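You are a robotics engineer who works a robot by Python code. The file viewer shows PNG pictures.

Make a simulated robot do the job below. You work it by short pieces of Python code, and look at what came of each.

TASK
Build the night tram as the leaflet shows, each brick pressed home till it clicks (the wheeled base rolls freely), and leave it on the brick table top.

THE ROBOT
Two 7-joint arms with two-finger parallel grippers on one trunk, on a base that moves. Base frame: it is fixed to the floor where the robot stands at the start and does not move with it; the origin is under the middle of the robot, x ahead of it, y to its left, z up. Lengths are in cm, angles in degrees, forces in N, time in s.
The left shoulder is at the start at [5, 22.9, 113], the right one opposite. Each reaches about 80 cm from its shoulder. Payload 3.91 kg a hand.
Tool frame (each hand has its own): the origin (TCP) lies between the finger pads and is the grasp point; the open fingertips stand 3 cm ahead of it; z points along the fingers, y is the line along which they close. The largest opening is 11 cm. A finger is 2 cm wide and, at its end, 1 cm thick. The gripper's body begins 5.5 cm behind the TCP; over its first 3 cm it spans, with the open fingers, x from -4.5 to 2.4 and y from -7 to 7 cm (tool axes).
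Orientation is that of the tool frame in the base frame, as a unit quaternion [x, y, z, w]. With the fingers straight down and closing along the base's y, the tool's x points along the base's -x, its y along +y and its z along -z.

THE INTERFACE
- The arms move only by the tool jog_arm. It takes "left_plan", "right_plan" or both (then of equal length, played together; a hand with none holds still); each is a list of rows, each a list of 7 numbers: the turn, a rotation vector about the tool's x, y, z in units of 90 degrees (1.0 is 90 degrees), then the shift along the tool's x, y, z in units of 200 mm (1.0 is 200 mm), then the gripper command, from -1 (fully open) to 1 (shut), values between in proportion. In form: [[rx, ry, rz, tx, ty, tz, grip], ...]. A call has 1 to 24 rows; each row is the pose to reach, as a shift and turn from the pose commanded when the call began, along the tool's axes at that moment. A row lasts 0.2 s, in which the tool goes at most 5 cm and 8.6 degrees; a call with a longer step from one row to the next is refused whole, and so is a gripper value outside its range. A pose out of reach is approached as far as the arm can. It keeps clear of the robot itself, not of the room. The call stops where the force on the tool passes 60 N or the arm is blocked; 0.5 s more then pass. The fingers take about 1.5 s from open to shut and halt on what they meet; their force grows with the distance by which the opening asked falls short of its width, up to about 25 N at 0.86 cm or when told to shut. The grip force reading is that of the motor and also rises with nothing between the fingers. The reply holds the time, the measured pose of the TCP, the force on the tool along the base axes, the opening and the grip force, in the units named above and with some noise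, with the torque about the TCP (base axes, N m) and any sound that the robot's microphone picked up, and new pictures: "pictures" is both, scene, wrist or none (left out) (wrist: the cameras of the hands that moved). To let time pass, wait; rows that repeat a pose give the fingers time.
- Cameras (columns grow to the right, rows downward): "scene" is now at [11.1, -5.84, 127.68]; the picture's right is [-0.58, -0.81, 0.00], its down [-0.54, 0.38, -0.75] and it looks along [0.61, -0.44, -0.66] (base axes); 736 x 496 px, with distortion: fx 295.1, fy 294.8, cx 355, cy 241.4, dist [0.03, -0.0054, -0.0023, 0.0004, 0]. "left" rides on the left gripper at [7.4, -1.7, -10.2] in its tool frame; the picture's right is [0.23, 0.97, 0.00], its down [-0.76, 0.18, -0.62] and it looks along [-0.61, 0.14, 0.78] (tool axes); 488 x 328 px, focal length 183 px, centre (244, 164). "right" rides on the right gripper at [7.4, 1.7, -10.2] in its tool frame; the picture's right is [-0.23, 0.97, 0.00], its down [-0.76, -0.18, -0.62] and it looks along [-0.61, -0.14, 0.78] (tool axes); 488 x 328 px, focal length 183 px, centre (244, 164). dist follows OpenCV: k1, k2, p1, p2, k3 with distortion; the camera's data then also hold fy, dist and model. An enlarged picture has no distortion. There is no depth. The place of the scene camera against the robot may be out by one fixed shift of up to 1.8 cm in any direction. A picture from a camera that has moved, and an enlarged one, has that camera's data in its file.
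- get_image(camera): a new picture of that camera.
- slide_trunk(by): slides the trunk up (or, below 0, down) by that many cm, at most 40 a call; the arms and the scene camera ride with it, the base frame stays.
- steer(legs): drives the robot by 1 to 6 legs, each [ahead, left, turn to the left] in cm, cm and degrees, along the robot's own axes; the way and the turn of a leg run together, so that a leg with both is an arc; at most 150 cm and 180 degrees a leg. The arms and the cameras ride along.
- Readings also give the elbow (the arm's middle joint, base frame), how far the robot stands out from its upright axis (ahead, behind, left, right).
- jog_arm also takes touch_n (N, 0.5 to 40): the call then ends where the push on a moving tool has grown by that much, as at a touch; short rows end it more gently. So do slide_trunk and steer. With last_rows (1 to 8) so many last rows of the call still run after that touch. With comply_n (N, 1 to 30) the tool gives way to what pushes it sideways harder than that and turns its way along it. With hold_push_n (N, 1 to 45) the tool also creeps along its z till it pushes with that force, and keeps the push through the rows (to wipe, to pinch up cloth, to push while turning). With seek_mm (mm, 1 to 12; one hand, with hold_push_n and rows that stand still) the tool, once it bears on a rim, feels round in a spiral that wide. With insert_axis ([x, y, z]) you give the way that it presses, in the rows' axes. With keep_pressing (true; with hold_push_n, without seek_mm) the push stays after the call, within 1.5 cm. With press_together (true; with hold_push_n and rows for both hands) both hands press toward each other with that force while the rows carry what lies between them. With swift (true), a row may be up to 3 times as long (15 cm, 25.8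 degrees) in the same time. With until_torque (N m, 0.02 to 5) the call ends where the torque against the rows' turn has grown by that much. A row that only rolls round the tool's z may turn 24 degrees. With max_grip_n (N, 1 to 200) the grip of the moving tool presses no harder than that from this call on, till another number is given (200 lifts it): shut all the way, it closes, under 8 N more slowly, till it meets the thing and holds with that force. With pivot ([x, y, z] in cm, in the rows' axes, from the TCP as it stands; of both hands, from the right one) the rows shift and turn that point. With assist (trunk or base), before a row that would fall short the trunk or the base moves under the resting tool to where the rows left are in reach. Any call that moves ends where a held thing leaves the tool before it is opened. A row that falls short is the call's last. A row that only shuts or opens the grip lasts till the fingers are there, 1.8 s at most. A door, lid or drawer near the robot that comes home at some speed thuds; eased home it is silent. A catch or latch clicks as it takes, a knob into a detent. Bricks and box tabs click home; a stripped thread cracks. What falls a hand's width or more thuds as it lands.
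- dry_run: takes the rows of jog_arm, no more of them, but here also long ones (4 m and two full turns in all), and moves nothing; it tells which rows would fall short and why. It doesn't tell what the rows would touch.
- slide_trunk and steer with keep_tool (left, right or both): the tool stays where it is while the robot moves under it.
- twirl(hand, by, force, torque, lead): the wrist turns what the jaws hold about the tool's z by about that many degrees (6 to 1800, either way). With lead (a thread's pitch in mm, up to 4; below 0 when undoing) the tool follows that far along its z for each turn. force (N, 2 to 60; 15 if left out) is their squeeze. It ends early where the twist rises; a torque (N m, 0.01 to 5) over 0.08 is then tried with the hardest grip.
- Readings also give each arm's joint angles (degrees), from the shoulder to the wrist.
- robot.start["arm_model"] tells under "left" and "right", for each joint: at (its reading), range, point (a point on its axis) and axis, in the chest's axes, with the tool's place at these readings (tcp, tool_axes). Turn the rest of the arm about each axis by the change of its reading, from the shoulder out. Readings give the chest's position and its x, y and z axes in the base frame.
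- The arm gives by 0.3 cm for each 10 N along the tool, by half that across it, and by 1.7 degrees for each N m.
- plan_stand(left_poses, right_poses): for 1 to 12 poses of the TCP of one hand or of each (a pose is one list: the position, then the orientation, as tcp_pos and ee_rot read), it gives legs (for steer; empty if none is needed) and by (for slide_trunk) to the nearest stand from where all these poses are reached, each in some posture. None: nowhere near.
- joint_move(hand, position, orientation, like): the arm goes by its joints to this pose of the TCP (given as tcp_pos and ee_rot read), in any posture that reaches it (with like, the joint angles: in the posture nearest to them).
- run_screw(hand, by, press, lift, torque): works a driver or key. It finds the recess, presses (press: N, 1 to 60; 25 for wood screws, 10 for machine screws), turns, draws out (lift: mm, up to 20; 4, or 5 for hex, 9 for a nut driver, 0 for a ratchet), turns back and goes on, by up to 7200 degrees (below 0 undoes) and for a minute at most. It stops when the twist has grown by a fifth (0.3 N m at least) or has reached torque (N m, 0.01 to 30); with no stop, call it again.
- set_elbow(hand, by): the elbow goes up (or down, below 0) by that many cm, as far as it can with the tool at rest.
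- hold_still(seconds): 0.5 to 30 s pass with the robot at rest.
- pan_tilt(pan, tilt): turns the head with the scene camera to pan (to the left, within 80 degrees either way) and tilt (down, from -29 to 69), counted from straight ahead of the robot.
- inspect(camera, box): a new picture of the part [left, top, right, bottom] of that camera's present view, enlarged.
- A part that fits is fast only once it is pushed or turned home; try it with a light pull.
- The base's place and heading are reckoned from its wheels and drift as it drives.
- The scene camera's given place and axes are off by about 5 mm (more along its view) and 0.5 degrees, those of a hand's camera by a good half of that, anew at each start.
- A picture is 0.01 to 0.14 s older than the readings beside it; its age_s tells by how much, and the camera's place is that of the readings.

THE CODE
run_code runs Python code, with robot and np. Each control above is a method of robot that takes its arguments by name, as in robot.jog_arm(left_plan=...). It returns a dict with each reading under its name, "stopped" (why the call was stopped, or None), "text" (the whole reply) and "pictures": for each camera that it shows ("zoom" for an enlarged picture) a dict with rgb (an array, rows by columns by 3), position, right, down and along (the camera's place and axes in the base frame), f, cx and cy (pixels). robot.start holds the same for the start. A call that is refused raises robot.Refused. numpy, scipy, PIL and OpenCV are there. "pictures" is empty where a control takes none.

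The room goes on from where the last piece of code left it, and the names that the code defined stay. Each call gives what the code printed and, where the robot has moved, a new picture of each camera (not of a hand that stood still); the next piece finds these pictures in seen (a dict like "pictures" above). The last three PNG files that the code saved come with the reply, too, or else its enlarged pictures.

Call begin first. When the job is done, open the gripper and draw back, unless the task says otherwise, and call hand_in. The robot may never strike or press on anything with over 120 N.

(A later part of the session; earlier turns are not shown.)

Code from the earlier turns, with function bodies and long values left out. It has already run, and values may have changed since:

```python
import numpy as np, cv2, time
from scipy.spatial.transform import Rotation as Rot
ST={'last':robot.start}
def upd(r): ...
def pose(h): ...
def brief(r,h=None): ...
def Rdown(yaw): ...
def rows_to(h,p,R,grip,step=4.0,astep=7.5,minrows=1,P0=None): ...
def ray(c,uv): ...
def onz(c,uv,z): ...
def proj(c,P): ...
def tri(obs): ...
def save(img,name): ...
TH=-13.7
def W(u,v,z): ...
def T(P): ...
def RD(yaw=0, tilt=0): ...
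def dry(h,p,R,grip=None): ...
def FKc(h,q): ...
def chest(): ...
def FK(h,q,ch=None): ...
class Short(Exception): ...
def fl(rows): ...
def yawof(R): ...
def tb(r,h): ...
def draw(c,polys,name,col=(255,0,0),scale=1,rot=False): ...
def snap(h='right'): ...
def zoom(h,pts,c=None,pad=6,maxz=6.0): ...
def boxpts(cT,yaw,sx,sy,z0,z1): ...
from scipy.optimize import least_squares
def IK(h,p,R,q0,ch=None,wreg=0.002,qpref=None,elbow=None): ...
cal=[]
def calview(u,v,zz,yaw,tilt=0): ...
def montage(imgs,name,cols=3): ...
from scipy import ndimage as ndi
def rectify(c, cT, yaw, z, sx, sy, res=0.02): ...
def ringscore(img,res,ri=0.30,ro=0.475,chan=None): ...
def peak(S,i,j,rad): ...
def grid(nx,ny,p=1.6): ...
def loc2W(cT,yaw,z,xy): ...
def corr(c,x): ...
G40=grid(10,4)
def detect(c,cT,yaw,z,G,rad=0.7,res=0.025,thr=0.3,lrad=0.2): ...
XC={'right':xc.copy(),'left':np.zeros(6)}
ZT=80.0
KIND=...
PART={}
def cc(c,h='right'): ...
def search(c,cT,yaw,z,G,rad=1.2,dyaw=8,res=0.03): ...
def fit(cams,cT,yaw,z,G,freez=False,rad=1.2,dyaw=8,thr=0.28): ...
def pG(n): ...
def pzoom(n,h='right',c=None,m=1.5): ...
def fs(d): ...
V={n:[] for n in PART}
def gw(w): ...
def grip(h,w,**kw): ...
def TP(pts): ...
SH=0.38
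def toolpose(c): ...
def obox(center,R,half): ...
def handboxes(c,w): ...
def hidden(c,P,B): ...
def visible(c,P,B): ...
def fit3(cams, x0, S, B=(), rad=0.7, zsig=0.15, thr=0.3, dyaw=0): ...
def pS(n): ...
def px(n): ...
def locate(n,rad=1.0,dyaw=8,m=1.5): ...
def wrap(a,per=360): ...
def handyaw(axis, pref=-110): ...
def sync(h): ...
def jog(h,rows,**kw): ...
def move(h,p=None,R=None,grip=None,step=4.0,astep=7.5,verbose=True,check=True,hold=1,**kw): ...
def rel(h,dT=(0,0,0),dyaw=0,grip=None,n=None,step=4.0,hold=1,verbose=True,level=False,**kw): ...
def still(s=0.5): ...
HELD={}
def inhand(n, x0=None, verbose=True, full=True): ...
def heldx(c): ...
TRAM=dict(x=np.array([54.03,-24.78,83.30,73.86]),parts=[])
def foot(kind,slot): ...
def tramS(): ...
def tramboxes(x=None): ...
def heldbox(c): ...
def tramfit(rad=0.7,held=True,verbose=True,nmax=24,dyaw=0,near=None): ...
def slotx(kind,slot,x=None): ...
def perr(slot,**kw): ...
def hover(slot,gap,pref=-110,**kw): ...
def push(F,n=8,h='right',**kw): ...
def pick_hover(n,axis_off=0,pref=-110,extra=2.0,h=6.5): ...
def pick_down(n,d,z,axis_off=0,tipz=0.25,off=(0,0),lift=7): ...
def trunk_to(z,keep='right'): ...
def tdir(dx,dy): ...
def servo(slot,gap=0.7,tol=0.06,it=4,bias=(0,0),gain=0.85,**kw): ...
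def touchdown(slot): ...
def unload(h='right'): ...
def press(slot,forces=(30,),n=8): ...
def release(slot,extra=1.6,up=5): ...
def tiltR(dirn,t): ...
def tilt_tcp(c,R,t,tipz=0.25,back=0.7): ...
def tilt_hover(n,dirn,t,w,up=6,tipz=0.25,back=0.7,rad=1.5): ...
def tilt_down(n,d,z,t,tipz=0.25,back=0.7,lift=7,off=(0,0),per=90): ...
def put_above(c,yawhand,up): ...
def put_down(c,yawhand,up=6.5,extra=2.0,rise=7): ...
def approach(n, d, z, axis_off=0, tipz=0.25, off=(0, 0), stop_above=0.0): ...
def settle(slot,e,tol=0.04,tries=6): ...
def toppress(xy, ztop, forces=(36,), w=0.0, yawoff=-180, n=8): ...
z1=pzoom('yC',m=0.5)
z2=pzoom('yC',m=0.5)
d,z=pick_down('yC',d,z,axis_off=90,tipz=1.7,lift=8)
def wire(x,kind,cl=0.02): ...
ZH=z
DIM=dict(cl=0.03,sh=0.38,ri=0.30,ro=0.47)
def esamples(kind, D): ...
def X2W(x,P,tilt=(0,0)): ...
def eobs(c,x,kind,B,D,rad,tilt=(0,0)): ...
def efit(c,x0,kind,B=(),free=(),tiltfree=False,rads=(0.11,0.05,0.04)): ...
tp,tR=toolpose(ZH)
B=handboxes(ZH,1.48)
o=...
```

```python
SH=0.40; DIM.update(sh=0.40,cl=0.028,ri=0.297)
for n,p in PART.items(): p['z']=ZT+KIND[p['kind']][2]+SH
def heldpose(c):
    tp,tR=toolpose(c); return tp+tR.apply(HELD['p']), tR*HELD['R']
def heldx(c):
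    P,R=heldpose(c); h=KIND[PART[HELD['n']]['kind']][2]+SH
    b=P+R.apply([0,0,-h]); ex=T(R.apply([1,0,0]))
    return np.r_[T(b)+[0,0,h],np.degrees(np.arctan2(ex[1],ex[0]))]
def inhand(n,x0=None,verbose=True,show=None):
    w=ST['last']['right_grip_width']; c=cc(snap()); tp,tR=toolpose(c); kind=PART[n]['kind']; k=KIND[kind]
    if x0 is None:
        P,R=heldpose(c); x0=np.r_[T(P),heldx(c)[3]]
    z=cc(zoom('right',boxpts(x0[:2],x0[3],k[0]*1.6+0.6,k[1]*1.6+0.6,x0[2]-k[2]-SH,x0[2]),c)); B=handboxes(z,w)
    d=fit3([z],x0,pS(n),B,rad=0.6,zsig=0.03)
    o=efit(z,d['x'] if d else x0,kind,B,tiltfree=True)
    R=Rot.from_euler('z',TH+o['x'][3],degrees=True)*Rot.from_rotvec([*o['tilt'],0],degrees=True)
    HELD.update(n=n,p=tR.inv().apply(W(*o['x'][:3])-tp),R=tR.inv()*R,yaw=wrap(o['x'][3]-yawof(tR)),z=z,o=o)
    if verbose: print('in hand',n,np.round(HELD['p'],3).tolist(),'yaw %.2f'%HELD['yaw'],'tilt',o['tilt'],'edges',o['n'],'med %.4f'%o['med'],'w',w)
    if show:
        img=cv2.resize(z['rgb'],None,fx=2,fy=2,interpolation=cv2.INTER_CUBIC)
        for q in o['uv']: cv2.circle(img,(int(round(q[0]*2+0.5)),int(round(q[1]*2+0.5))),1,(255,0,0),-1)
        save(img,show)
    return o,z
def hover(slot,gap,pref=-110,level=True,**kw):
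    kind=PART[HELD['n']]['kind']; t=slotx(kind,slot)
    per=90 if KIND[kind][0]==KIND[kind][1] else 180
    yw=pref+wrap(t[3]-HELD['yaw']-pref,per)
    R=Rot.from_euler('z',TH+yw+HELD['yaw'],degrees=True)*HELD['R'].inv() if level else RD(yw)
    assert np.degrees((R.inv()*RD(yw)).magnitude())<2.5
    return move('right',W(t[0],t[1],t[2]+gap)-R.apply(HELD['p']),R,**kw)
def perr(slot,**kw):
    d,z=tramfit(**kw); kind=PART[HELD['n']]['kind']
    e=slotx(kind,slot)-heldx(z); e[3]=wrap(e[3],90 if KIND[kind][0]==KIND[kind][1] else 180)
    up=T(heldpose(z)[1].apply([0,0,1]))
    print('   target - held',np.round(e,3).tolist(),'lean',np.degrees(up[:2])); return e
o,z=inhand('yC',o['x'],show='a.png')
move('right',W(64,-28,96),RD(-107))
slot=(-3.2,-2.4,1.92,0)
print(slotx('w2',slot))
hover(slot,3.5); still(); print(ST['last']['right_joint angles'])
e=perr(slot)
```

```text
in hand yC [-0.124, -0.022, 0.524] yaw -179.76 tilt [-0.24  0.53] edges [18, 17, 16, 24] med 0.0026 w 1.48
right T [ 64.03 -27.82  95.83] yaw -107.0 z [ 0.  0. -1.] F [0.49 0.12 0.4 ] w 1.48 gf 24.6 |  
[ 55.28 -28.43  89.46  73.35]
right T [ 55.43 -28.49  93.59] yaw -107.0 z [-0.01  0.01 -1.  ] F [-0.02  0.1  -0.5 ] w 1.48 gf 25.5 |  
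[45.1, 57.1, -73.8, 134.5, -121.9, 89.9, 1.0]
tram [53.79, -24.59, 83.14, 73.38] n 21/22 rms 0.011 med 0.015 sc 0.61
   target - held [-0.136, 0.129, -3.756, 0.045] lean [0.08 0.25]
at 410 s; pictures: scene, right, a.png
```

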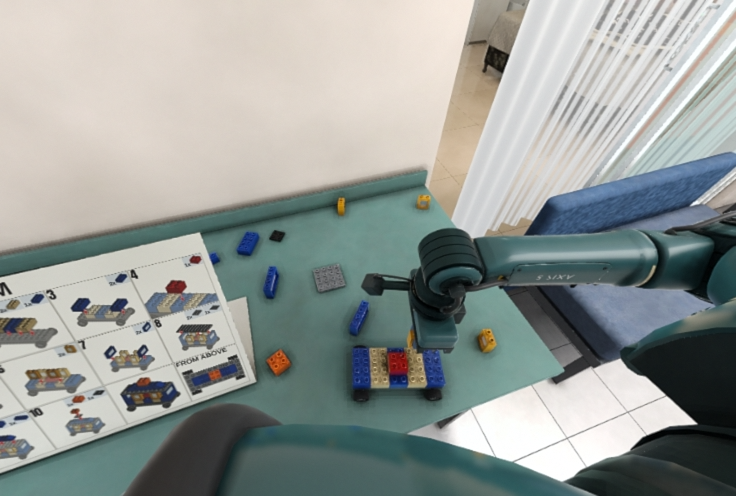

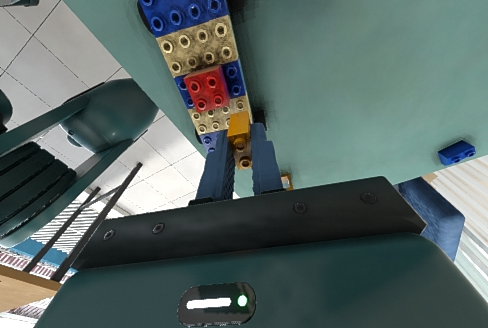

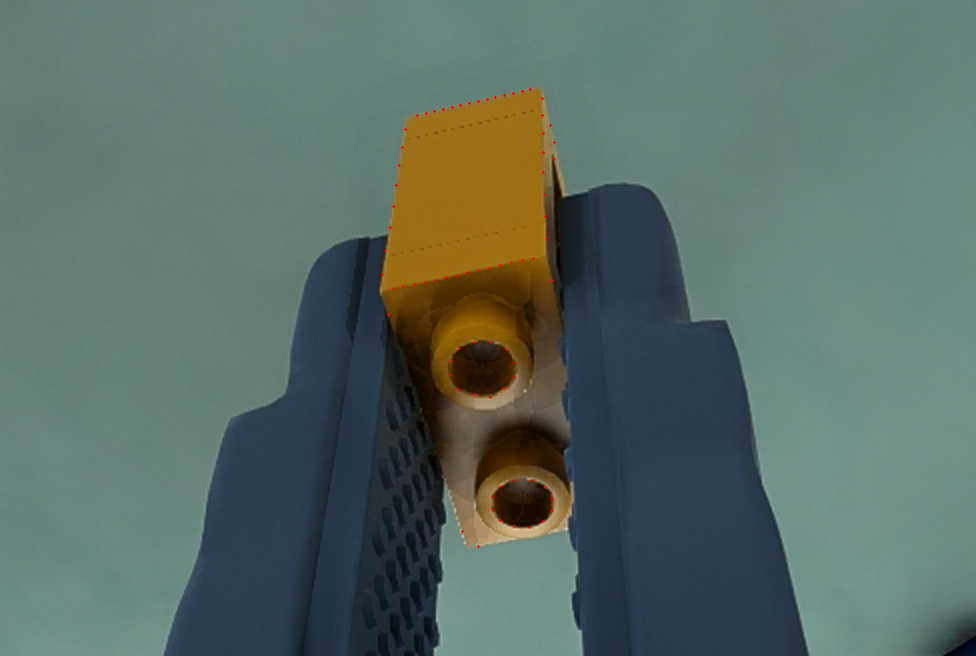

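```python
def settle(slot,e,tol=0.045,tries=3):
    for i in range(tries+1):
        if np.hypot(e[0],e[1])<tol and abs(e[3])<0.7: return e
        if i==tries: break
        rel('right',(0,0,0.45),n=1,hold=1,verbose=False)
        e=perr(slot,verbose=False)
        rel('right',(e[0]*0.9,e[1]*0.9,0),e[3]*0.5 if abs(e[3])>0.3 else 0,n=1,hold=2,verbose=False)
        r=rel('right',(0,0,-0.9),n=12,touch_n=3.5,verbose=False); print('touch:',bool(r['stopped']))
        e=perr(slot)
    print('NOT CENTRED'); return e
def touchdown(slot,N=3.5):
    r=rel('right',(0,0,-0.9),n=12,touch_n=N,verbose=False); print('touch:',bool(r['stopped']))
    return perr(slot)
servo(slot,gap=2.6,bias=(-0.2,-0.15),tol=0.15); servo(slot,bias=(-0.2,-0.15),tol=0.3); servo(slot,tol=0.05)
e=touchdown(slot); e=settle(slot,e)
```

```text
tram [53.79, -24.6, 83.14, 73.37] n 22/22 rms 0.010 med 0.013 sc 0.61
   target - held [-0.136, 0.126, -3.753, 0.043] lean [0.08 0.25]
tram [53.87, -24.57, 83.11, 73.36] n 20/21 rms 0.014 med 0.018 sc 0.60
   target - held [0.025, 0.34, -2.434, 0.072] lean [0.03 0.25]
tram [53.91, -24.6, 83.16, 73.4] n 21/22 rms 0.012 med 0.016 sc 0.62
   target - held [0.017, 0.225, -2.639, 0.053] lean [0.05 0.27]
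tram [53.91, -24.6, 83.16, 73.39] n 21/21 rms 0.013 med 0.016 sc 0.62
   target - held [0.015, 0.227, -2.64, 0.043] lean [0.05 0.27]
tram [53.92, -24.73, 83.13, 73.39] n 20/19 rms 0.017 med 0.018 sc 0.62
   target - held [-0.236, 0.167, -0.675, 0.04] lean [0.03 0.26]
tram [53.92, -24.74, 83.13, 73.4] n 19/19 rms 0.014 med 0.018 sc 0.63
   target - held [-0.234, 0.164, -0.675, 0.046] lean [0.03 0.26]
tram [53.81, -24.73, 82.98, 73.41] n 18/18 rms 0.017 med 0.015 sc 0.63
   target - held [0.053, 0.074, -0.691, 0.116] lean [-0.    0.34]
tram [54.04, -24.75, 83.08, 73.42] n 18/19 rms 0.017 med 0.015 sc 0.62
   target - held [0.021, -0.018, -0.807, 0.123] lean [-0.04  0.36]
touch: True
tram [53.89, -24.64, 83.21, 73.38] n 21/18 rms 0.019 med 0.019 sc 0.60
   target - held [0.073, -0.066, -0.53, 0.056] lean [-0.09  0.25]
   target - held [-0.026, -0.015, -0.966, 0.13] lean [0.05 0.38]
touch: True
tram [53.9, -24.5, 83.06, 73.41] n 18/18 rms 0.017 med 0.016 sc 0.62
   target - held [0.112, 0.086, -0.567, 0.082] lean [0.02 0.42]
   target - held [0.112, 0.088, -0.969, 0.082] lean [-0.03  0.4 ]
touch: True
tram [53.84, -24.6, 83.07, 73.39] n 18/18 rms 0.018 med 0.016 sc 0.62
   target - held [-0.018, -0.098, -0.555, 0.109] lean [-0.02  0.28]
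   target - held [-0.049, -0.102, -1.091, -0.296] lean [-0.11  0.53]
touch: True
tram [53.87, -24.65, 83.13, 72.91] n 18/18 rms 0.017 med 0.014 sc 0.63
   target - held [-0.024, 0.008, -0.404, -0.379] lean [0.02 0.31]
at 428 s; pictures: scene, right, 828_zoom.png, 831_zoom.png, 835_zoom.png
```

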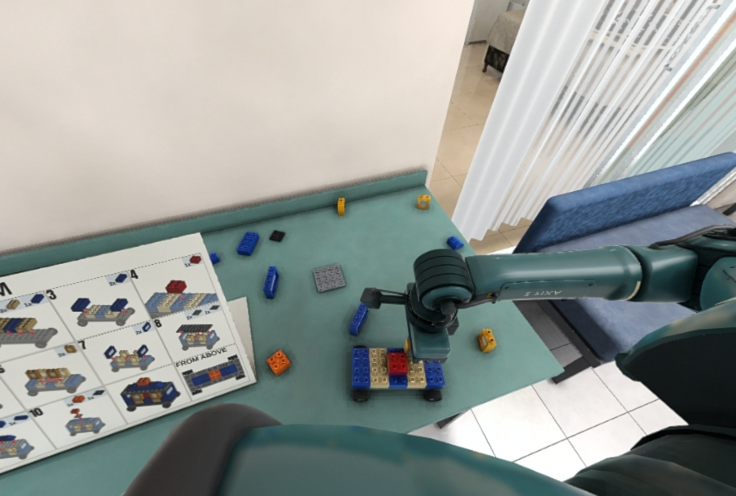

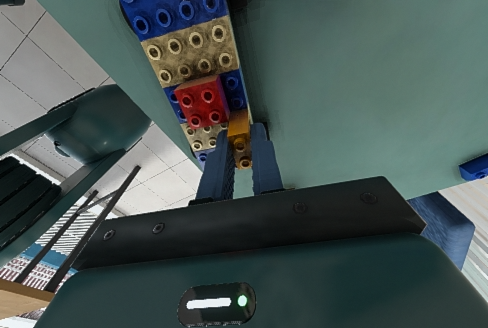

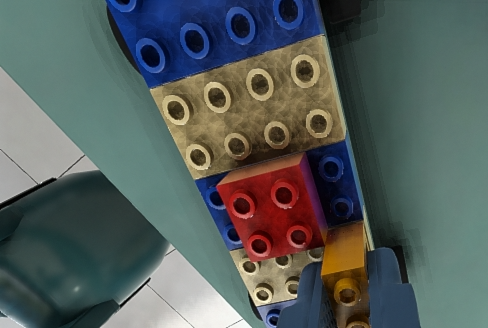

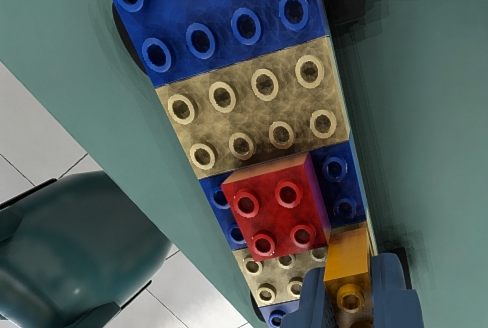

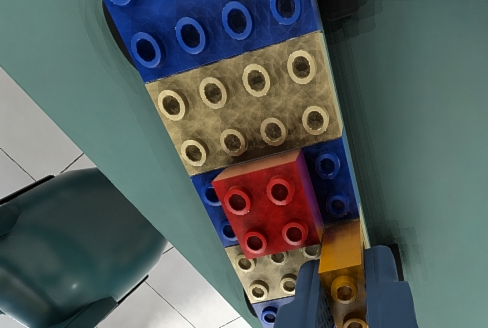

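```python
ZT1=TRAM['z']
ok,e=press(slot,forces=(11,16))
```

```text
right T [ 55.37 -28.12  89.95] yaw -106.9 z [-0.    0.01 -1.  ] F [-0.17  0.27 10.6 ] w 1.48 gf 24.8 |  heard: click
unloaded F [2.0, -0.8, 4.2] [ 55.36 -28.17  89.96]
in hand yC [-0.078, -0.009, 0.461] yaw 179.55 tilt [ 0.51 -0.65] edges [18, 17, 16, 24] med 0.0041 w 1.48
tram [53.93, -24.58, 83.13, 72.87] n 18/18 rms 0.016 med 0.019 sc 0.63
   target - held [-0.009, -0.116, -0.186, 0.286] lean [ 0.29 -0.77]
at 431 s; pictures: scene, 840_zoom.png, 842_zoom.png
```

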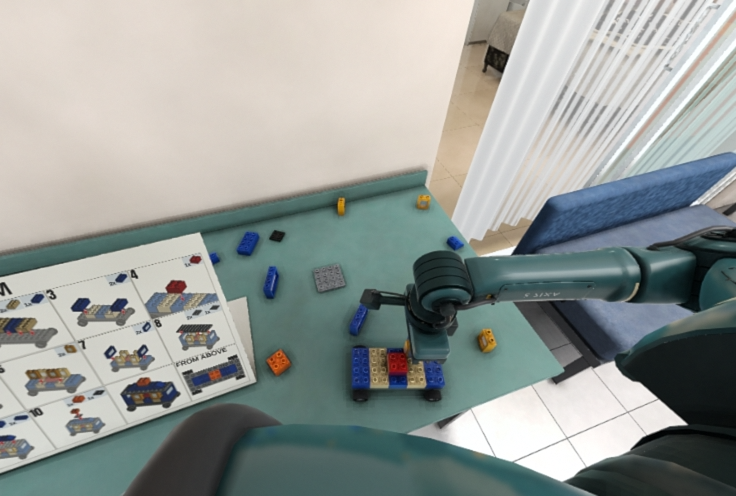

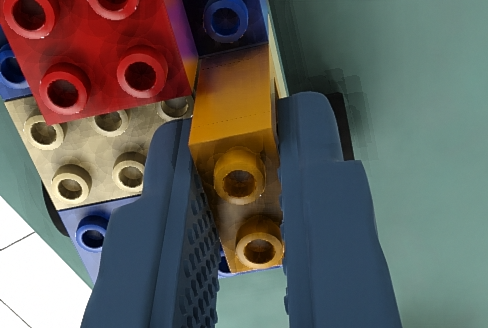

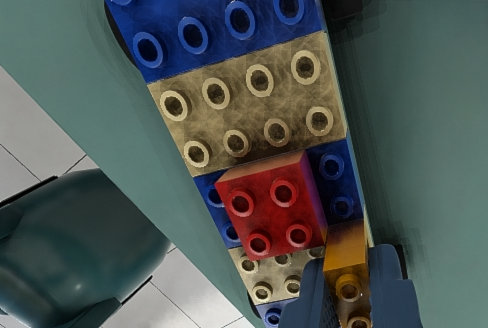

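```python
ZT2=TRAM['z']; xT2=TRAM['x'].copy(); S_before=tramS(); B_before=handboxes(ZT2,1.48)+tramboxes()+[heldbox(ZT2)]
release(slot,extra=1.0,up=5)
def obs3(c,x,S,B,thr=0.3):
    ok=visible(c,loc2W(x[:2],x[3],x[2],S),B); obs=[]
    for zl in np.unique(np.round(S[ok,2],2)):
        idx=np.where(ok&(np.abs(S[:,2]-zl)<0.01))[0]
        obs+=[(idx[k],uv,s) for k,uv,s in detect(c,x[:2],x[3],x[2]+zl,S[idx,:2],rad=0.15,thr=thr,lrad=0.15)]
    return obs
def fit6(c,x,S,obs,ffree=False,tsig=10):
    P=S[[o[0] for o in obs]]; uv=np.array([o[1] for o in obs])
    def f(y):
        c2=dict(c); c2['f']=c['f']*(1+y[6]/100)
        return np.r_[((proj(c2,X2W(y[:4],P,y[4:6]))-uv)/c['f']*16).ravel(),y[4:6]*0.006/tsig,y[6]*(0.0001 if ffree else 10)]
    s=least_squares(f,np.r_[x,0,0,0],loss='soft_l1',f_scale=0.01); return s.x,f(s.x)[:-3].reshape(-1,2),P
ob=obs3(ZT2,xT2,S_before,B_before)
for kw in(dict(tsig=1e-4),dict(),dict(ffree=True)):
    y,e,P=fit6(ZT2,xT2,S_before,ob,**kw); print(y,'rms %.4f'%np.sqrt((e**2).mean()))
    if kw.get('tsig') or not kw: print(np.c_[P,e*10].T)
for k in (0,1,3,6,8,9):
    c=cc(cal[k][0]); x=np.array([54.03,-24.78,83.28,73.86]); S=np.c_[G40,np.full(40,SH)]
    x=fit3([c],x,S,handboxes(c,11))['x']; ob=obs3(c,x,S,handboxes(c,11)); tR=toolpose(c)[1]
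    for kw in(dict(),dict(ffree=True)):
        y,e,P=fit6(c,x,S,ob,**kw); tw=Rot.from_euler('z',TH+y[3],degrees=True).apply([y[4],y[5],0])
        print(k,y,'tilt in tool',tR.inv().apply(tw),'rms %.4f'%np.sqrt((e**2).mean()))
```

```text
right T [ 55.25 -28.12  94.75] yaw -107.0 z [-0.    0.01 -1.  ] F [ 0.66  0.68 -0.7 ] w 2.51 gf 0.1 |  
tram [53.85, -24.53, 83.19, 72.85] n 29/25 rms 0.014 med 0.014 sc 0.58
[ 53.93 -24.58  83.13  72.87  -0.     0.     0.  ] rms 0.0164
[[-0.8   0.8  -4.    2.4   2.4   2.4   2.4   4.    4.    4.    4.    5.6   5.6   5.6  -0.8  -0.8   0.8   0.8 ]
 [-2.4  -2.4   2.4  -2.4  -0.8   0.8   2.4  -2.4  -0.8   0.8   2.4  -0.8   0.8   2.4  -0.8   0.8  -0.8   0.8 ]
 [ 2.32  2.32  2.32  2.32  2.32  2.32  2.32  2.32  2.32  2.32  2.32  2.32  2.32  2.32  4.24  4.24  4.24  4.24]
 [-0.51 -0.26  0.08 -0.09  0.09  0.1   0.05 -0.1   0.03 -0.03 -0.03 -0.06 -0.14 -0.17  0.19  0.32  0.19  0.28]
 [ 0.13  0.12 -0.32  0.08  0.15  0.13 -0.03  0.09  0.05 -0.04 -0.08 -0.01 -0.15 -0.21 -0.13 -0.09  0.05  0.01]]
[ 53.94 -24.61  83.18  72.98  -0.32   0.56   0.  ] rms 0.0126
[[-0.8   0.8  -4.    2.4   2.4   2.4   2.4   4.    4.    4.    4.    5.6   5.6   5.6  -0.8  -0.8   0.8   0.8 ]
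 [-2.4  -2.4   2.4  -2.4  -0.8   0.8   2.4  -2.4  -0.8   0.8   2.4  -0.8   0.8   2.4  -0.8   0.8  -0.8   0.8 ]
 [ 2.32  2.32  2.32  2.32  2.32  2.32  2.32  2.32  2.32  2.32  2.32  2.32  2.32  2.32  4.24  4.24  4.24  4.24]
 [-0.42 -0.22  0.11 -0.08  0.09  0.11  0.1  -0.12  0.02 -0.    0.06 -0.07 -0.07 -0.01  0.03  0.13 -0.01  0.06]
 [ 0.31  0.19  0.04  0.06  0.16  0.17  0.03  0.01  0.02 -0.04 -0.04 -0.05 -0.14 -0.15 -0.07 -0.03 -0.03 -0.06]]
[ 53.88 -24.79  82.97  73.11  -0.61   0.53   2.64] rms 0.0069
0 [ 53.88 -24.85  83.21  73.91  -0.07   0.34   0.  ] tilt in tool [-0.06 -0.34 -0.  ] rms 0.0029
0 [ 53.88 -24.86  83.2   73.91  -0.06   0.34   0.07] tilt in tool [-0.05 -0.34 -0.  ] rms 0.0029
1 [ 53.98 -24.83  83.28  73.92  -0.15   0.32   0.  ] tilt in tool [-0.14 -0.32 -0.  ] rms 0.0041
1 [ 53.95 -24.88  83.2   73.9   -0.12   0.29   0.59] tilt in tool [-0.12 -0.29 -0.  ] rms 0.0039
3 [ 54.05 -24.85  83.24  73.99  -0.3   -0.27   0.  ] tilt in tool [-0.29 -0.28  0.  ] rms 0.0031
3 [ 54.06 -24.86  83.23  73.99  -0.32  -0.28   0.13] tilt in tool [-0.31 -0.3   0.  ] rms 0.0031
6 [ 53.96 -24.79  83.19  73.92   0.32   0.23   0.  ] tilt in tool [-0.23 -0.32 -0.  ] rms 0.0033
6 [ 53.95 -24.78  83.18  73.92   0.33   0.24   0.08] tilt in tool [-0.23 -0.33 -0.  ] rms 0.0033
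8 [ 54.04 -24.64  83.22  74.01   0.16  -0.34   0.  ] tilt in tool [-0.13 -0.35 -0.  ] rms 0.0029
8 [ 54.05 -24.61  83.19  74.01   0.16  -0.31   0.27] tilt in tool [-0.13 -0.33 -0.  ] rms 0.0028
9 [ 53.98 -24.83  83.22  73.97   0.16   0.29   0.  ] tilt in tool [-0.28 -0.17 -0.  ] rms 0.0024
9 [ 53.97 -24.83  83.2   73.97   0.17   0.29   0.09] tilt in tool [-0.28 -0.18 -0.  ] rms 0.0024
at 434 s; pictures: scene, right, 848_zoom.png
```

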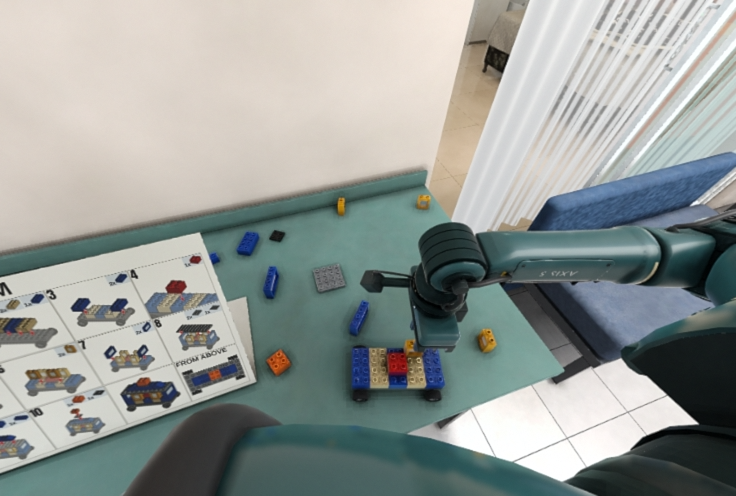

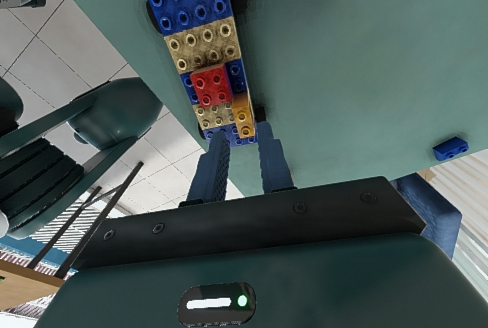

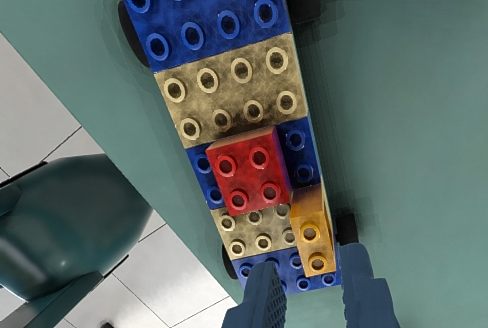

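```python
S=np.c_[G40,np.full(40,SH)]; PV=[]
for z_,_,_ in cal:
    c=cc(z_); x=fit3([c],[54.03,-24.78,83.28,73.86],S,handboxes(c,11))['x']; ob=obs3(c,x,S,handboxes(c,11))
    y,e,P=fit6(c,x,S,ob)
    Rw=Rot.from_euler('z',TH+y[3],degrees=True)*Rot.from_rotvec([y[4],y[5],0],degrees=True); Pw=W(*y[:3])
    A=Rot.from_matrix(np.array([c['right'],c['down'],c['along']]).T)
    PV.append((z_,A.inv().apply(Pw-c['position']),A.inv()*Rw))
def fh(x):
    e=[]; Rt=Rot.from_euler('z',TH+x[9],degrees=True)
    for z_,pc,Rc in PV:
        c=corr(z_,x[:6]); A=Rot.from_matrix(np.array([c['right'],c['down'],c['along']]).T)
        e+=[(c['position']+A.apply(pc)-W(*x[6:9]))/0.07,np.degrees((A*Rc*Rt.inv()).as_rotvec())/0.09]
    return np.r_[np.concatenate(e),x[:3]/0.3,x[3:6]/0.3]
s=least_squares(fh,np.r_[XC['right'],54,-24.8,83.25,73.9]); print(np.round(s.x,3).tolist(),np.sqrt(np.mean(s.fun**2)))
print(np.sqrt(np.diag(np.linalg.inv(s.jac.T@s.jac))))
E=s.fun[:-6].reshape(-1,6); print(E.std(0)*np.r_[[0.07]*3,[0.09]*3])
XC_old=XC['right'].copy(); XC['right']=s.x[:6].copy()
r=still()
d,z=tramfit(held=False,nmax=40)
B=handboxes(z,2.5)+tramboxes(); S=tramS(); ob=obs3(z,d['x'],S,B)
y,e,P=fit6(z,d['x'],S,ob); print(y,'rms %.4f'%np.sqrt((e**2).mean())); print(np.c_[P,e*10].T)
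```

```text
[0.129, -0.131, -0.029, -0.106, -0.057, 0.251, 54.025, -24.781, 83.271, 73.772] 0.7380006354894494
[0.03 0.06 0.08 0.02 0.07 0.09 0.02 0.02 0.1  0.11]
[0.05 0.05 0.04 0.08 0.08 0.07]
tram [53.9, -24.49, 83.26, 72.75] n 25/25 rms 0.012 med 0.010 sc 0.59
[ 53.88 -24.49  83.26  72.75   0.15   0.18   0.  ] rms 0.0115
[[-0.8   0.8  -4.   -4.   -2.4   2.4   2.4   2.4   2.4   4.    4.    4.    4.   -7.2  -7.2   5.6   5.6   5.6   5.6  -0.8  -0.8   0.8   0.8  -4.   -2.4 ]
 [-2.4  -2.4   0.8   2.4   2.4  -2.4  -0.8   0.8   2.4  -2.4  -0.8   0.8   2.4  -2.4  -0.8  -2.4  -0.8   0.8   2.4  -0.8   0.8  -0.8   0.8  -2.4  -2.4 ]
 [ 2.32  2.32  2.32  2.32  2.32  2.32  2.32  2.32  2.32  2.32  2.32  2.32  2.32  2.32  2.32  2.32  2.32  2.32  2.32  4.24  4.24  4.24  4.24  6.16  6.16]
 [-0.37 -0.18  0.05  0.05  0.04 -0.04  0.08  0.06  0.02 -0.1   0.05  0.07  0.02 -0.02  0.04 -0.14 -0.    0.02 -0.07  0.01  0.08  0.04  0.12 -0.09 -0.07]
 [ 0.39  0.27  0.02  0.09  0.04  0.08  0.14  0.04 -0.01  0.07  0.01 -0.01 -0.04 -0.1   0.04 -0.14 -0.15 -0.08 -0.17 -0.02  0.01  0.03  0.04 -0.14 -0.07]]
at 435 s; pictures: scene, 852_zoom.png
```

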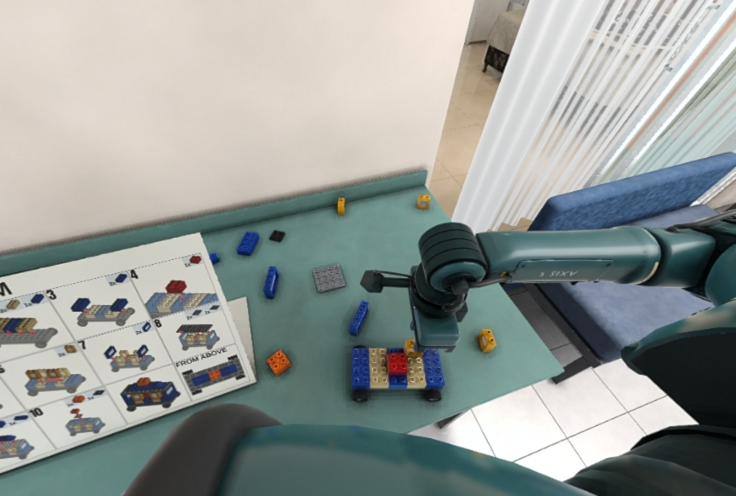

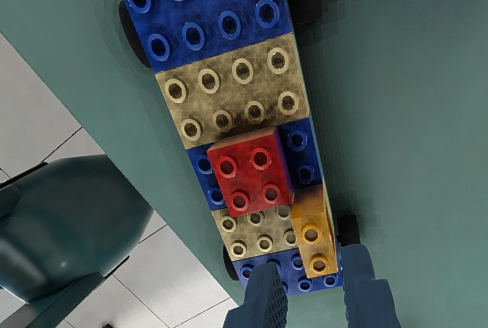

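```python
def pick_down(n,d,z,axis_off=0,tipz=0.25,off=(0,0),lift=7):
    assert d and d['n']>=0.7*len(pS(n))
    dv,dy=approach(n,d,z,axis_off,tipz,off)
    assert np.hypot(*dv[:2])<3 and abs(dy)<15
    rel('right',(dv[0],dv[1],0),dy,level=True,verbose=False)
    r=rel('right',(0,0,dv[2]+0.25),step=1.0,touch_n=6,verbose=False)
    if r['stopped']: tb(r,'right'); raise Exception('touched on the way down')
    z0=d['z']; d,z=locate(n,rad=0.5,dyaw=0)
    o=efit(z,d['x'],PART[n]['kind'],handboxes(z,ST['last']['right_grip_width'])); d.update(x=o['x'],c=o['x'][:2],z=o['x'][2],yaw=o['x'][3])
    dv,dy=approach(n,d,z,axis_off,tipz,off); print(dv,dy)
    assert np.hypot(*dv[:2])<0.6 and abs(dv[2])<0.7
    rel('right',dv,dy*0.6,hold=2,verbose=False)
    r=grip('right',0,hold=0)
    inhand(n,d['x'].copy())
    rel('right',(0,0,lift),step=2,verbose=False); still()
    return inhand(n,show='a.png')
move('right',W(56,-38,95),RD(-150))
d,z=pick_hover('yD',axis_off=90,pref=-150,h=6.5)
d,z=pick_down('yD',d,z,axis_off=90,tipz=1.7,lift=11)
slot=(3.2,-2.4,1.92,0)
move('right',W(60,-34,96),RD(-130)); move('right',W(60,-22,96),RD(-107))
hover(slot,3.5); still(); print(ST['last']['right_joint angles'])
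servo(slot,gap=2.6,bias=(0.2,-0.15),tol=0.2); servo(slot,bias=(0.2,-0.15),tol=0.35); servo(slot,tol=0.05)
e=touchdown(slot); e=settle(slot,e)
```

```text
right T [ 55.95 -38.27  94.74] yaw -150.0 z [-0.    0.01 -1.  ] F [ 0.12 -0.07  0.  ] w 2.51 gf 0.0 |  
right T [ 53.87 -44.08  90.44] yaw 165.7 z [ 0. -0. -1.] F [0.22 0.36 0.  ] w 3.6 gf 0.0 |  
yD c [ 54.03 -44.32] yaw -14.3 z 84.35 n 2 rms 0.003 sc 0.70 of 2
[29.3, 86.4, -66.3, 129.0, -118.0, 64.3, 62.7]
yD c [ 53.96 -44.15] yaw -14.3 z 84.38 n 2 rms 0.002 sc 0.64 of 2
[ 0.1   0.2  -0.27] -0.10893707730491542
right T [ 53.93 -44.1   84.86] yaw 165.9 z [-0.  0. -1.] F [ 0.14 -0.17  0.2 ] w 1.44 gf 25.4 |  
in hand yD [-0.001, 0.022, 0.551] yaw -179.95 tilt [-0.12  0.  ] edges [19, 20, 15, 22] med 0.0028 w 1.44
in hand yD [-0.003, 0.023, 0.558] yaw -179.93 tilt [-0.14  0.13] edges [18, 18, 16, 22] med 0.0037 w 1.43
right T [ 59.91 -33.88  96.17] yaw -130.2 z [-0.  0. -1.] F [ 0.8   0.09 -0.1 ] w 1.43 gf 25.2 |  
right T [ 60.03 -21.88  95.86] yaw -106.8 z [ 0.  0. -1.] F [-0.8  -0.09  0.  ] w 1.43 gf 25.2 |  
right T [ 57.19 -22.17  93.34] yaw -107.4 z [-0.   -0.01 -1.  ] F [-0.34  0.12 -0.2 ] w 1.43 gf 24.9 |  
[47.1, 42.2, -75.3, 128.1, -123.9, 96.6, 7.4]
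tram [53.89, -24.49, 83.24, 72.73] n 15/15 rms 0.005 med 0.006 sc 0.75
   target - held [-0.027, 0.02, -3.409, -0.015] lean [-0.08  0.2 ]
tram [53.87, -24.64, 83.24, 72.77] n 12/13 rms 0.004 med 0.004 sc 0.79
   target - held [-0.226, -0.186, -2.639, -0.03] lean [0.02 0.16]
tram [53.87, -24.64, 83.24, 72.77] n 12/12 rms 0.004 med 0.005 sc 0.79
   target - held [-0.225, -0.184, -2.637, -0.033] lean [0.02 0.16]
tram [53.94, -24.54, 83.24, 72.7] n 13/13 rms 0.008 med 0.006 sc 0.75
   target - held [-0.232, -0.074, -0.714, 0.051] lean [-0.06  0.15]
tram [53.94, -24.54, 83.25, 72.7] n 13/13 rms 0.007 med 0.006 sc 0.75
   target - held [-0.229, -0.074, -0.706, 0.045] lean [-0.06  0.15]
tram [53.84, -24.47, 83.2, 72.6] n 13/12 rms 0.007 med 0.007 sc 0.67
   target - held [0.04, -0.056, -0.673, -0.057] lean [0.07 0.16]
tram [53.79, -24.51, 83.27, 72.76] n 12/12 rms 0.007 med 0.006 sc 0.77
   target - held [-0.0, 0.06, -0.735, 0.056] lean [0.04 0.1 ]
tram [53.78, -24.52, 83.26, 72.75] n 13/13 rms 0.008 med 0.006 sc 0.76
   target - held [-0.004, 0.069, -0.737, 0.045] lean [0.03 0.12]
tram [53.87, -24.72, 83.28, 72.8] n 12/13 rms 0.005 med 0.005 sc 0.76
   target - held [0.051, -0.045, -0.726, 0.05] lean [-0.05  0.24]
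touch: True
tram [53.95, -24.43, 83.2, 72.66] n 12/12 rms 0.007 med 0.007 sc 0.68
   target - held [0.009, -0.145, -0.425, -0.039] lean [-0.1   0.13]
   target - held [0.074, -0.072, -0.842, 0.028] lean [0.04 0.21]
touch: True
tram [53.92, -24.53, 83.3, 72.79] n 12/12 rms 0.007 med 0.006 sc 0.76
   target - held [-0.005, 0.013, -0.28, 0.015] lean [-0.03  0.14]
at 462 s; pictures: scene, right, a.png
```

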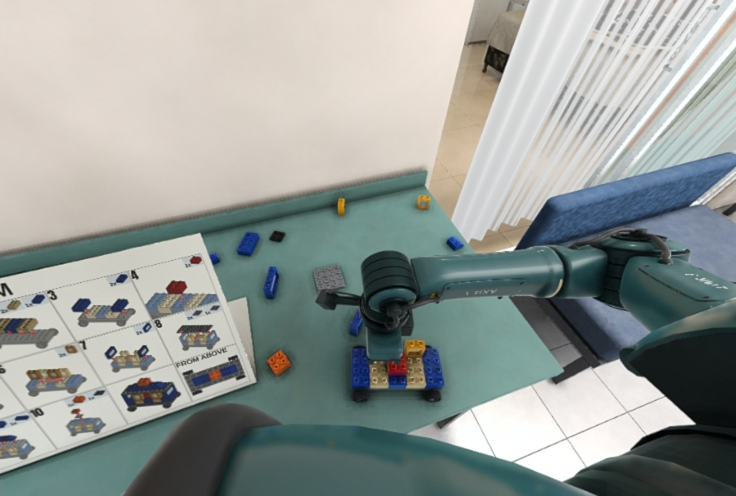

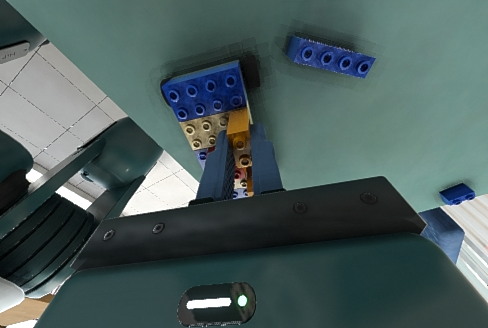

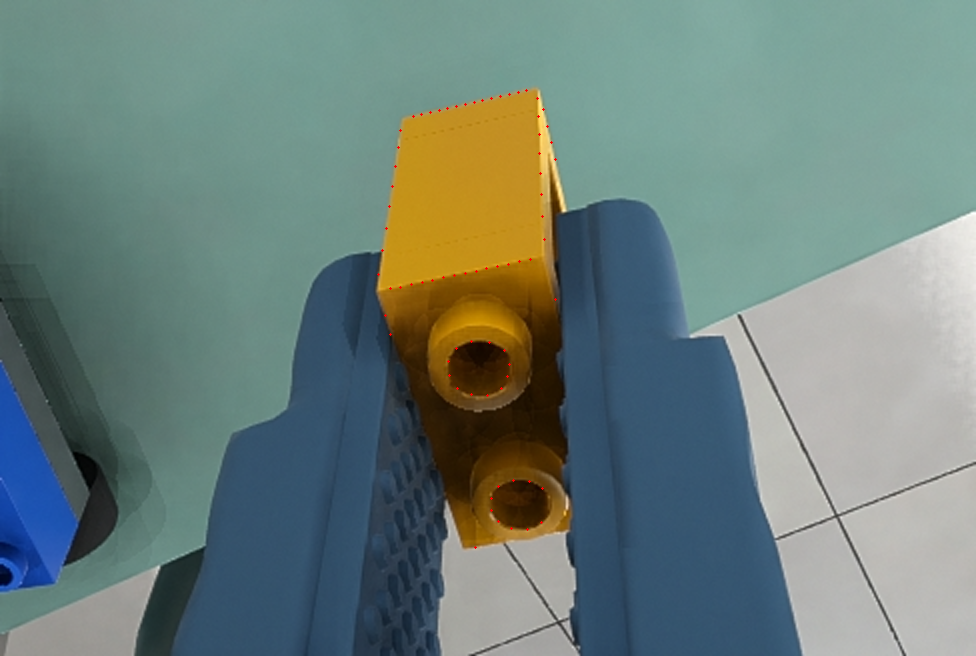

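```python
ok,e=press(slot,forces=(11,16))
assert ok and abs(e[2])<0.12
release(slot,extra=1.0,up=6)
move('right',W(66,-26,97),RD(-130))
trunk_to(114)
move('right',W(78,-42,95),tiltR(-22,12))
d,z=tilt_hover('yB',-22,30,5.4,up=7,tipz=1.6)
```

```text
right T [ 57.15 -22.04  90.06] yaw -107.2 z [-0. -0. -1.] F [-0.19  0.36 12.4 ] w 1.43 gf 24.9 |  heard: click
unloaded F [-0.3, 0.9, 2.8] [ 57.11 -22.07  90.02]
in hand yD [0.051, 0.027, 0.474] yaw 179.74 tilt [-0.17 -0.75] edges [19, 18, 16, 22] med 0.0049 w 1.43
tram [53.93, -24.3, 83.37, 72.78] n 12/11 rms 0.008 med 0.008 sc 0.75
   target - held [-0.05, -0.096, -0.084, 0.294] lean [-0.39 -0.66]
right T [ 57.2  -22.14  95.92] yaw -107.4 z [-0. -0. -1.] F [ 0.12 -0.07  0.  ] w 2.44 gf 0.1 |  
tram [53.95, -24.41, 83.25, 72.68] n 20/21 rms 0.007 med 0.007 sc 0.59
right T [ 66.09 -26.16  96.91] yaw -130.4 z [-0.01  0.   -1.  ] F [ 0.51  0.02 -0.7 ] w 2.44 gf 0.3 |  
trunk 114.17 None
right T [ 78.03 -41.86  94.45] yaw 158.0 z [ 0.2  -0.07 -0.98] F [-0.43  0.51  0.5 ] w 2.44 gf 0.0 |  
right T [ 93.36 -49.61  91.69] yaw 157.8 z [ 0.46 -0.19 -0.87] F [ 0.22 -0.05  0.3 ] w 5.33 gf 0.1 |  
yB c [ 94.68 -50.28] yaw 66.7 z 84.29 n 2 rms 0.002 sc 0.70 of 2
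[70.6, 43.0, -64.6, 61.1, -126.8, 69.6, 39.5] elbow [ 54.99 -51.65 107.12]
at 477 s; pictures: scene, right, left, 922_zoom.png, 927_zoom.png, 937_zoom.png
```

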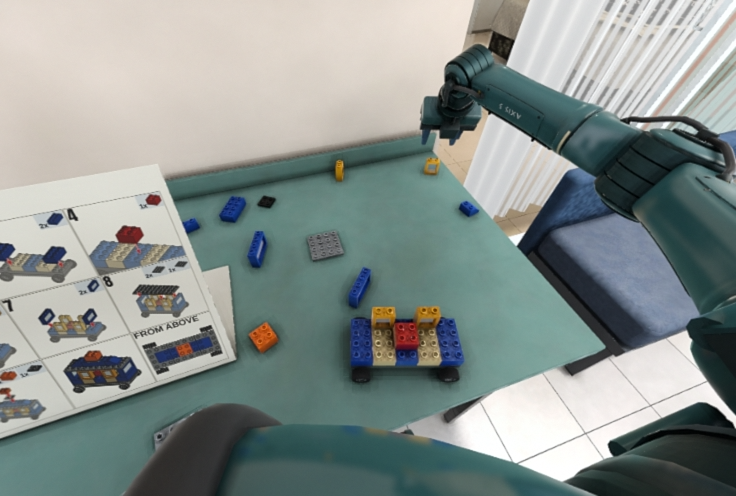

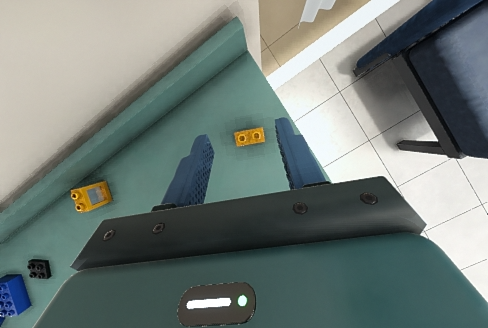

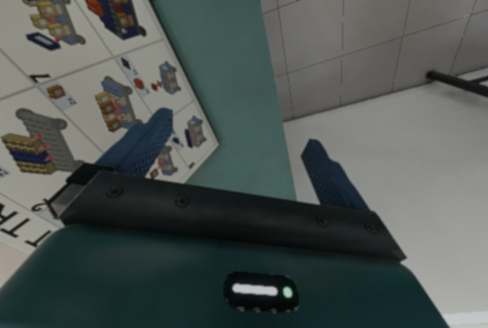

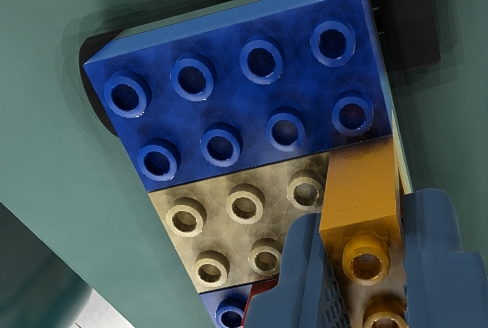

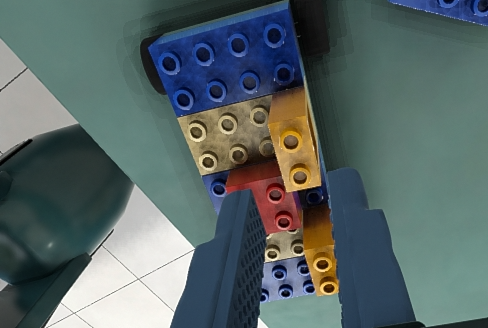

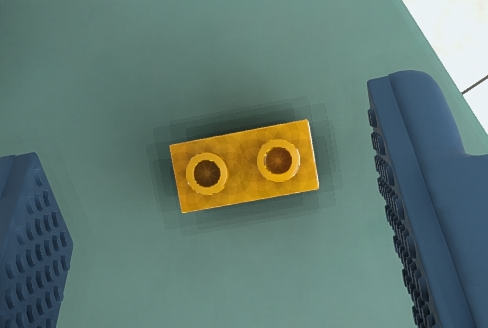

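```python
d,z=tilt_down('yB',d,z,30,tipz=1.5,lift=7)
put_down((74,-40),-190,extra=1.8,rise=8)
```

```text
right T [ 93.69 -49.87  84.91] yaw 156.8 z [ 0.46 -0.2  -0.86] F [-0.44  0.1  -0.2 ] w 5.33 gf 0.1 |  
yB c [ 94.55 -50.39] yaw 66.6 z 84.28 n 2 rms 0.001 sc 0.69 of 2
[-0.11  0.02 -0.26] -0.33048273660826055
right T [ 93.65 -49.96  84.7 ] yaw 156.6 z [ 0.46 -0.19 -0.87] F [0.54 0.34 0.3 ] w 3.12 gf 25.3 |  
in hand yB [0.7, 0.032, 0.843] yaw -90.22 tilt [0.04 0.07] edges [30, 0, 2, 23] med 0.0046 w 3.12
right T [ 93.56 -49.96  91.76] yaw 156.6 z [ 0.46 -0.19 -0.87] F [0.9  0.53 0.5 ] w 3.12 gf 25.1 |  
in hand yB [0.701, 0.031, 0.847] yaw -90.27 tilt [0.77 0.08] edges [30, 0, 0, 24] med 0.0020 w 3.12
right T [ 72.99 -39.73  91.23] yaw 169.9 z [ 0.49 -0.09 -0.87] F [ 0.41 -0.83  0.9 ] w 3.12 gf 24.8 |  
right T [ 72.9  -39.79  85.76] yaw 169.9 z [ 0.49 -0.09 -0.87] F [0.34 0.7  0.1 ] w 3.12 gf 25.0 |  
touch True [ 73.   -39.64  84.64]
down at [ 74.08 -40.03  84.25  79.59]
right T [ 73.01 -39.9   92.86] yaw 169.9 z [ 0.49 -0.09 -0.87] F [0.03 0.32 1.  ] w 4.89 gf 0.1 |  
yB c [ 74.08 -39.81] yaw 79.7 z 84.31 n 2 rms 0.003 sc 0.70 of 2
at 493 s; pictures: scene, right, 946_zoom.png, 950_zoom.png, 961_zoom.png
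```

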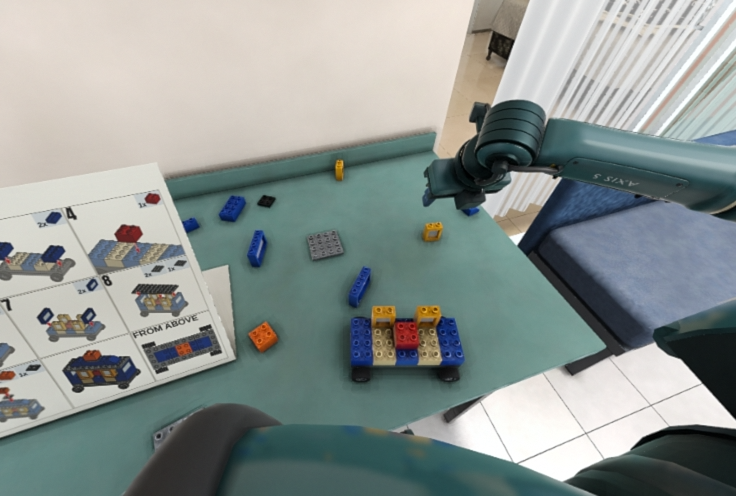

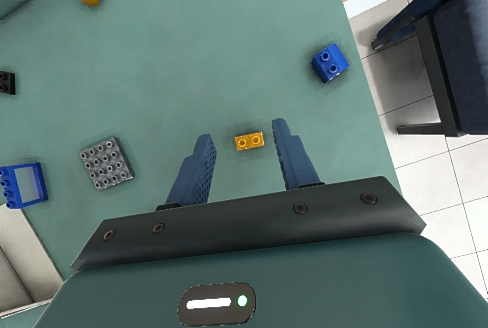

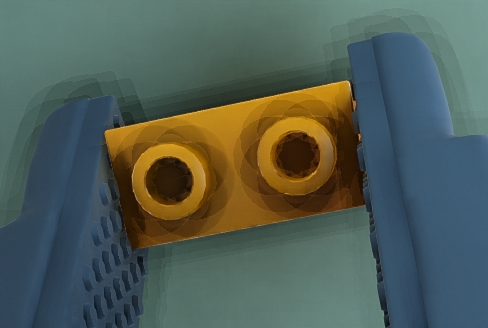

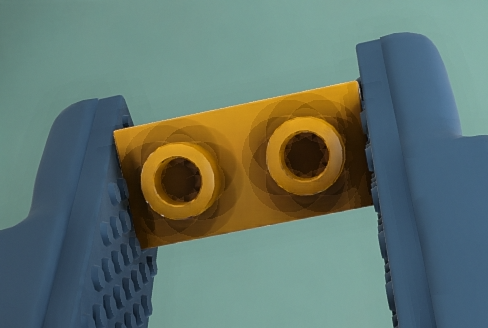

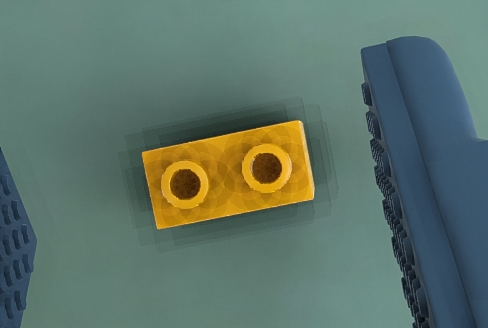

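```python
move('right',W(86,-28,94),tiltR(-20.5,38),grip=gw(3.4))
d,z=tilt_hover('yA',-20.5,40,3.4,up=6.5,tipz=1.5)
c=cc(snap())
```

```text
right T [ 86.27 -27.98  93.91] yaw 159.6 z [ 0.58 -0.22 -0.79] F [ 0.46 -0.2   0.4 ] w 3.38 gf 0.0 |  
right T [ 98.58 -26.76  91.03] yaw 159.4 z [ 0.6  -0.23 -0.77] F [0.   0.82 0.  ] w 3.38 gf 0.1 |  
yA c [ 99.96 -27.27] yaw -20.5 z 84.31 n 2 rms 0.003 sc 0.66 of 2
[74.1, 15.1, -72.3, 52.5, -144.8, 69.6, 61.7] elbow [ 61.34 -38.26 105.77]
at 497 s; pictures: scene, right, 969_zoom.png
```

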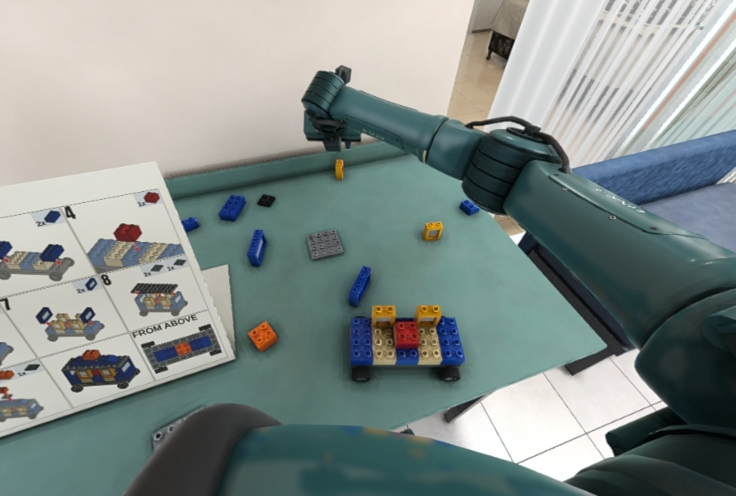

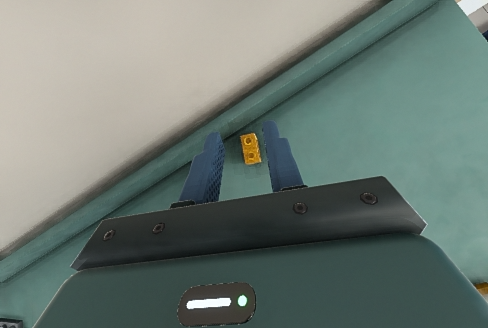

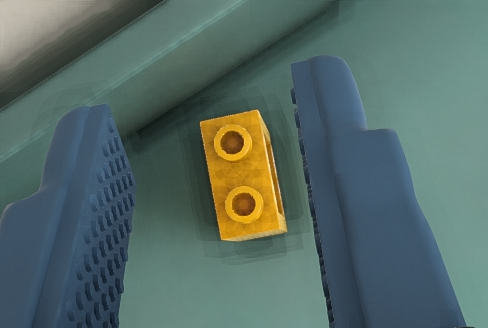

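```python
d,z=tilt_down('yA',d,z,40,tipz=1.5,lift=7,off=(-0.3,0))
put_above((85,-29),-180,7)
put_down((79,-30),-150,extra=1.8,rise=8)
```

```text
right T [ 98.11 -26.53  84.72] yaw 159.5 z [ 0.6  -0.23 -0.77] F [-0.22  0.46 -0.8 ] w 3.38 gf 0.0 |  
yA c [100.13 -27.3 ] yaw -20.6 z 84.24 n 2 rms 0.000 sc 0.62 of 2
[ 0.08 -0.09 -0.23] -0.10737264479598707
right T [ 98.24 -26.69  84.33] yaw 159.5 z [ 0.6  -0.23 -0.77] F [ 1.27  1.13 -1.  ] w 1.49 gf 24.9 |  
in hand yA [1.317, 0.026, 1.189] yaw 179.95 tilt [-0.13  0.19] edges [34, 7, 12, 24] med 0.0021 w 1.49
right T [ 98.08 -26.67  91.65] yaw 159.5 z [ 0.6  -0.23 -0.77] F [-0.11  1.31  1.  ] w 1.49 gf 24.9 |  
in hand yA [1.32, 0.028, 1.189] yaw 179.99 tilt [-0.15  0.29] edges [35, 7, 12, 24] med 0.0026 w 1.49
right T [ 83.39 -28.86  91.54] yaw -179.8 z [ 0.64  0.01 -0.76] F [-0.1  -0.44  0.7 ] w 1.49 gf 25.2 |  
right T [ 77.55 -30.87  90.71] yaw -150.1 z [ 0.55  0.32 -0.77] F [-0.85  0.1   0.3 ] w 1.49 gf 25.2 |  
right T [ 77.57 -31.03  84.89] yaw -150.2 z [ 0.55  0.32 -0.77] F [-0.34 -0.29 -0.8 ] w 1.49 gf 25.2 |  
touch True [ 77.6  -30.9   84.43]
down at [ 79.05 -29.98  84.39  29.84]
right T [ 77.36 -31.09  92.53] yaw -150.2 z [ 0.56  0.32 -0.77] F [ 0.2   0.87 -0.1 ] w 3.29 gf 0.1 |  
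yA c [ 79.11 -29.95] yaw 29.8 z 84.30 n 2 rms 0.003 sc 0.67 of 2
at 512 s; pictures: scene, right, 979_zoom.png, 983_zoom.png, 996_zoom.png
```

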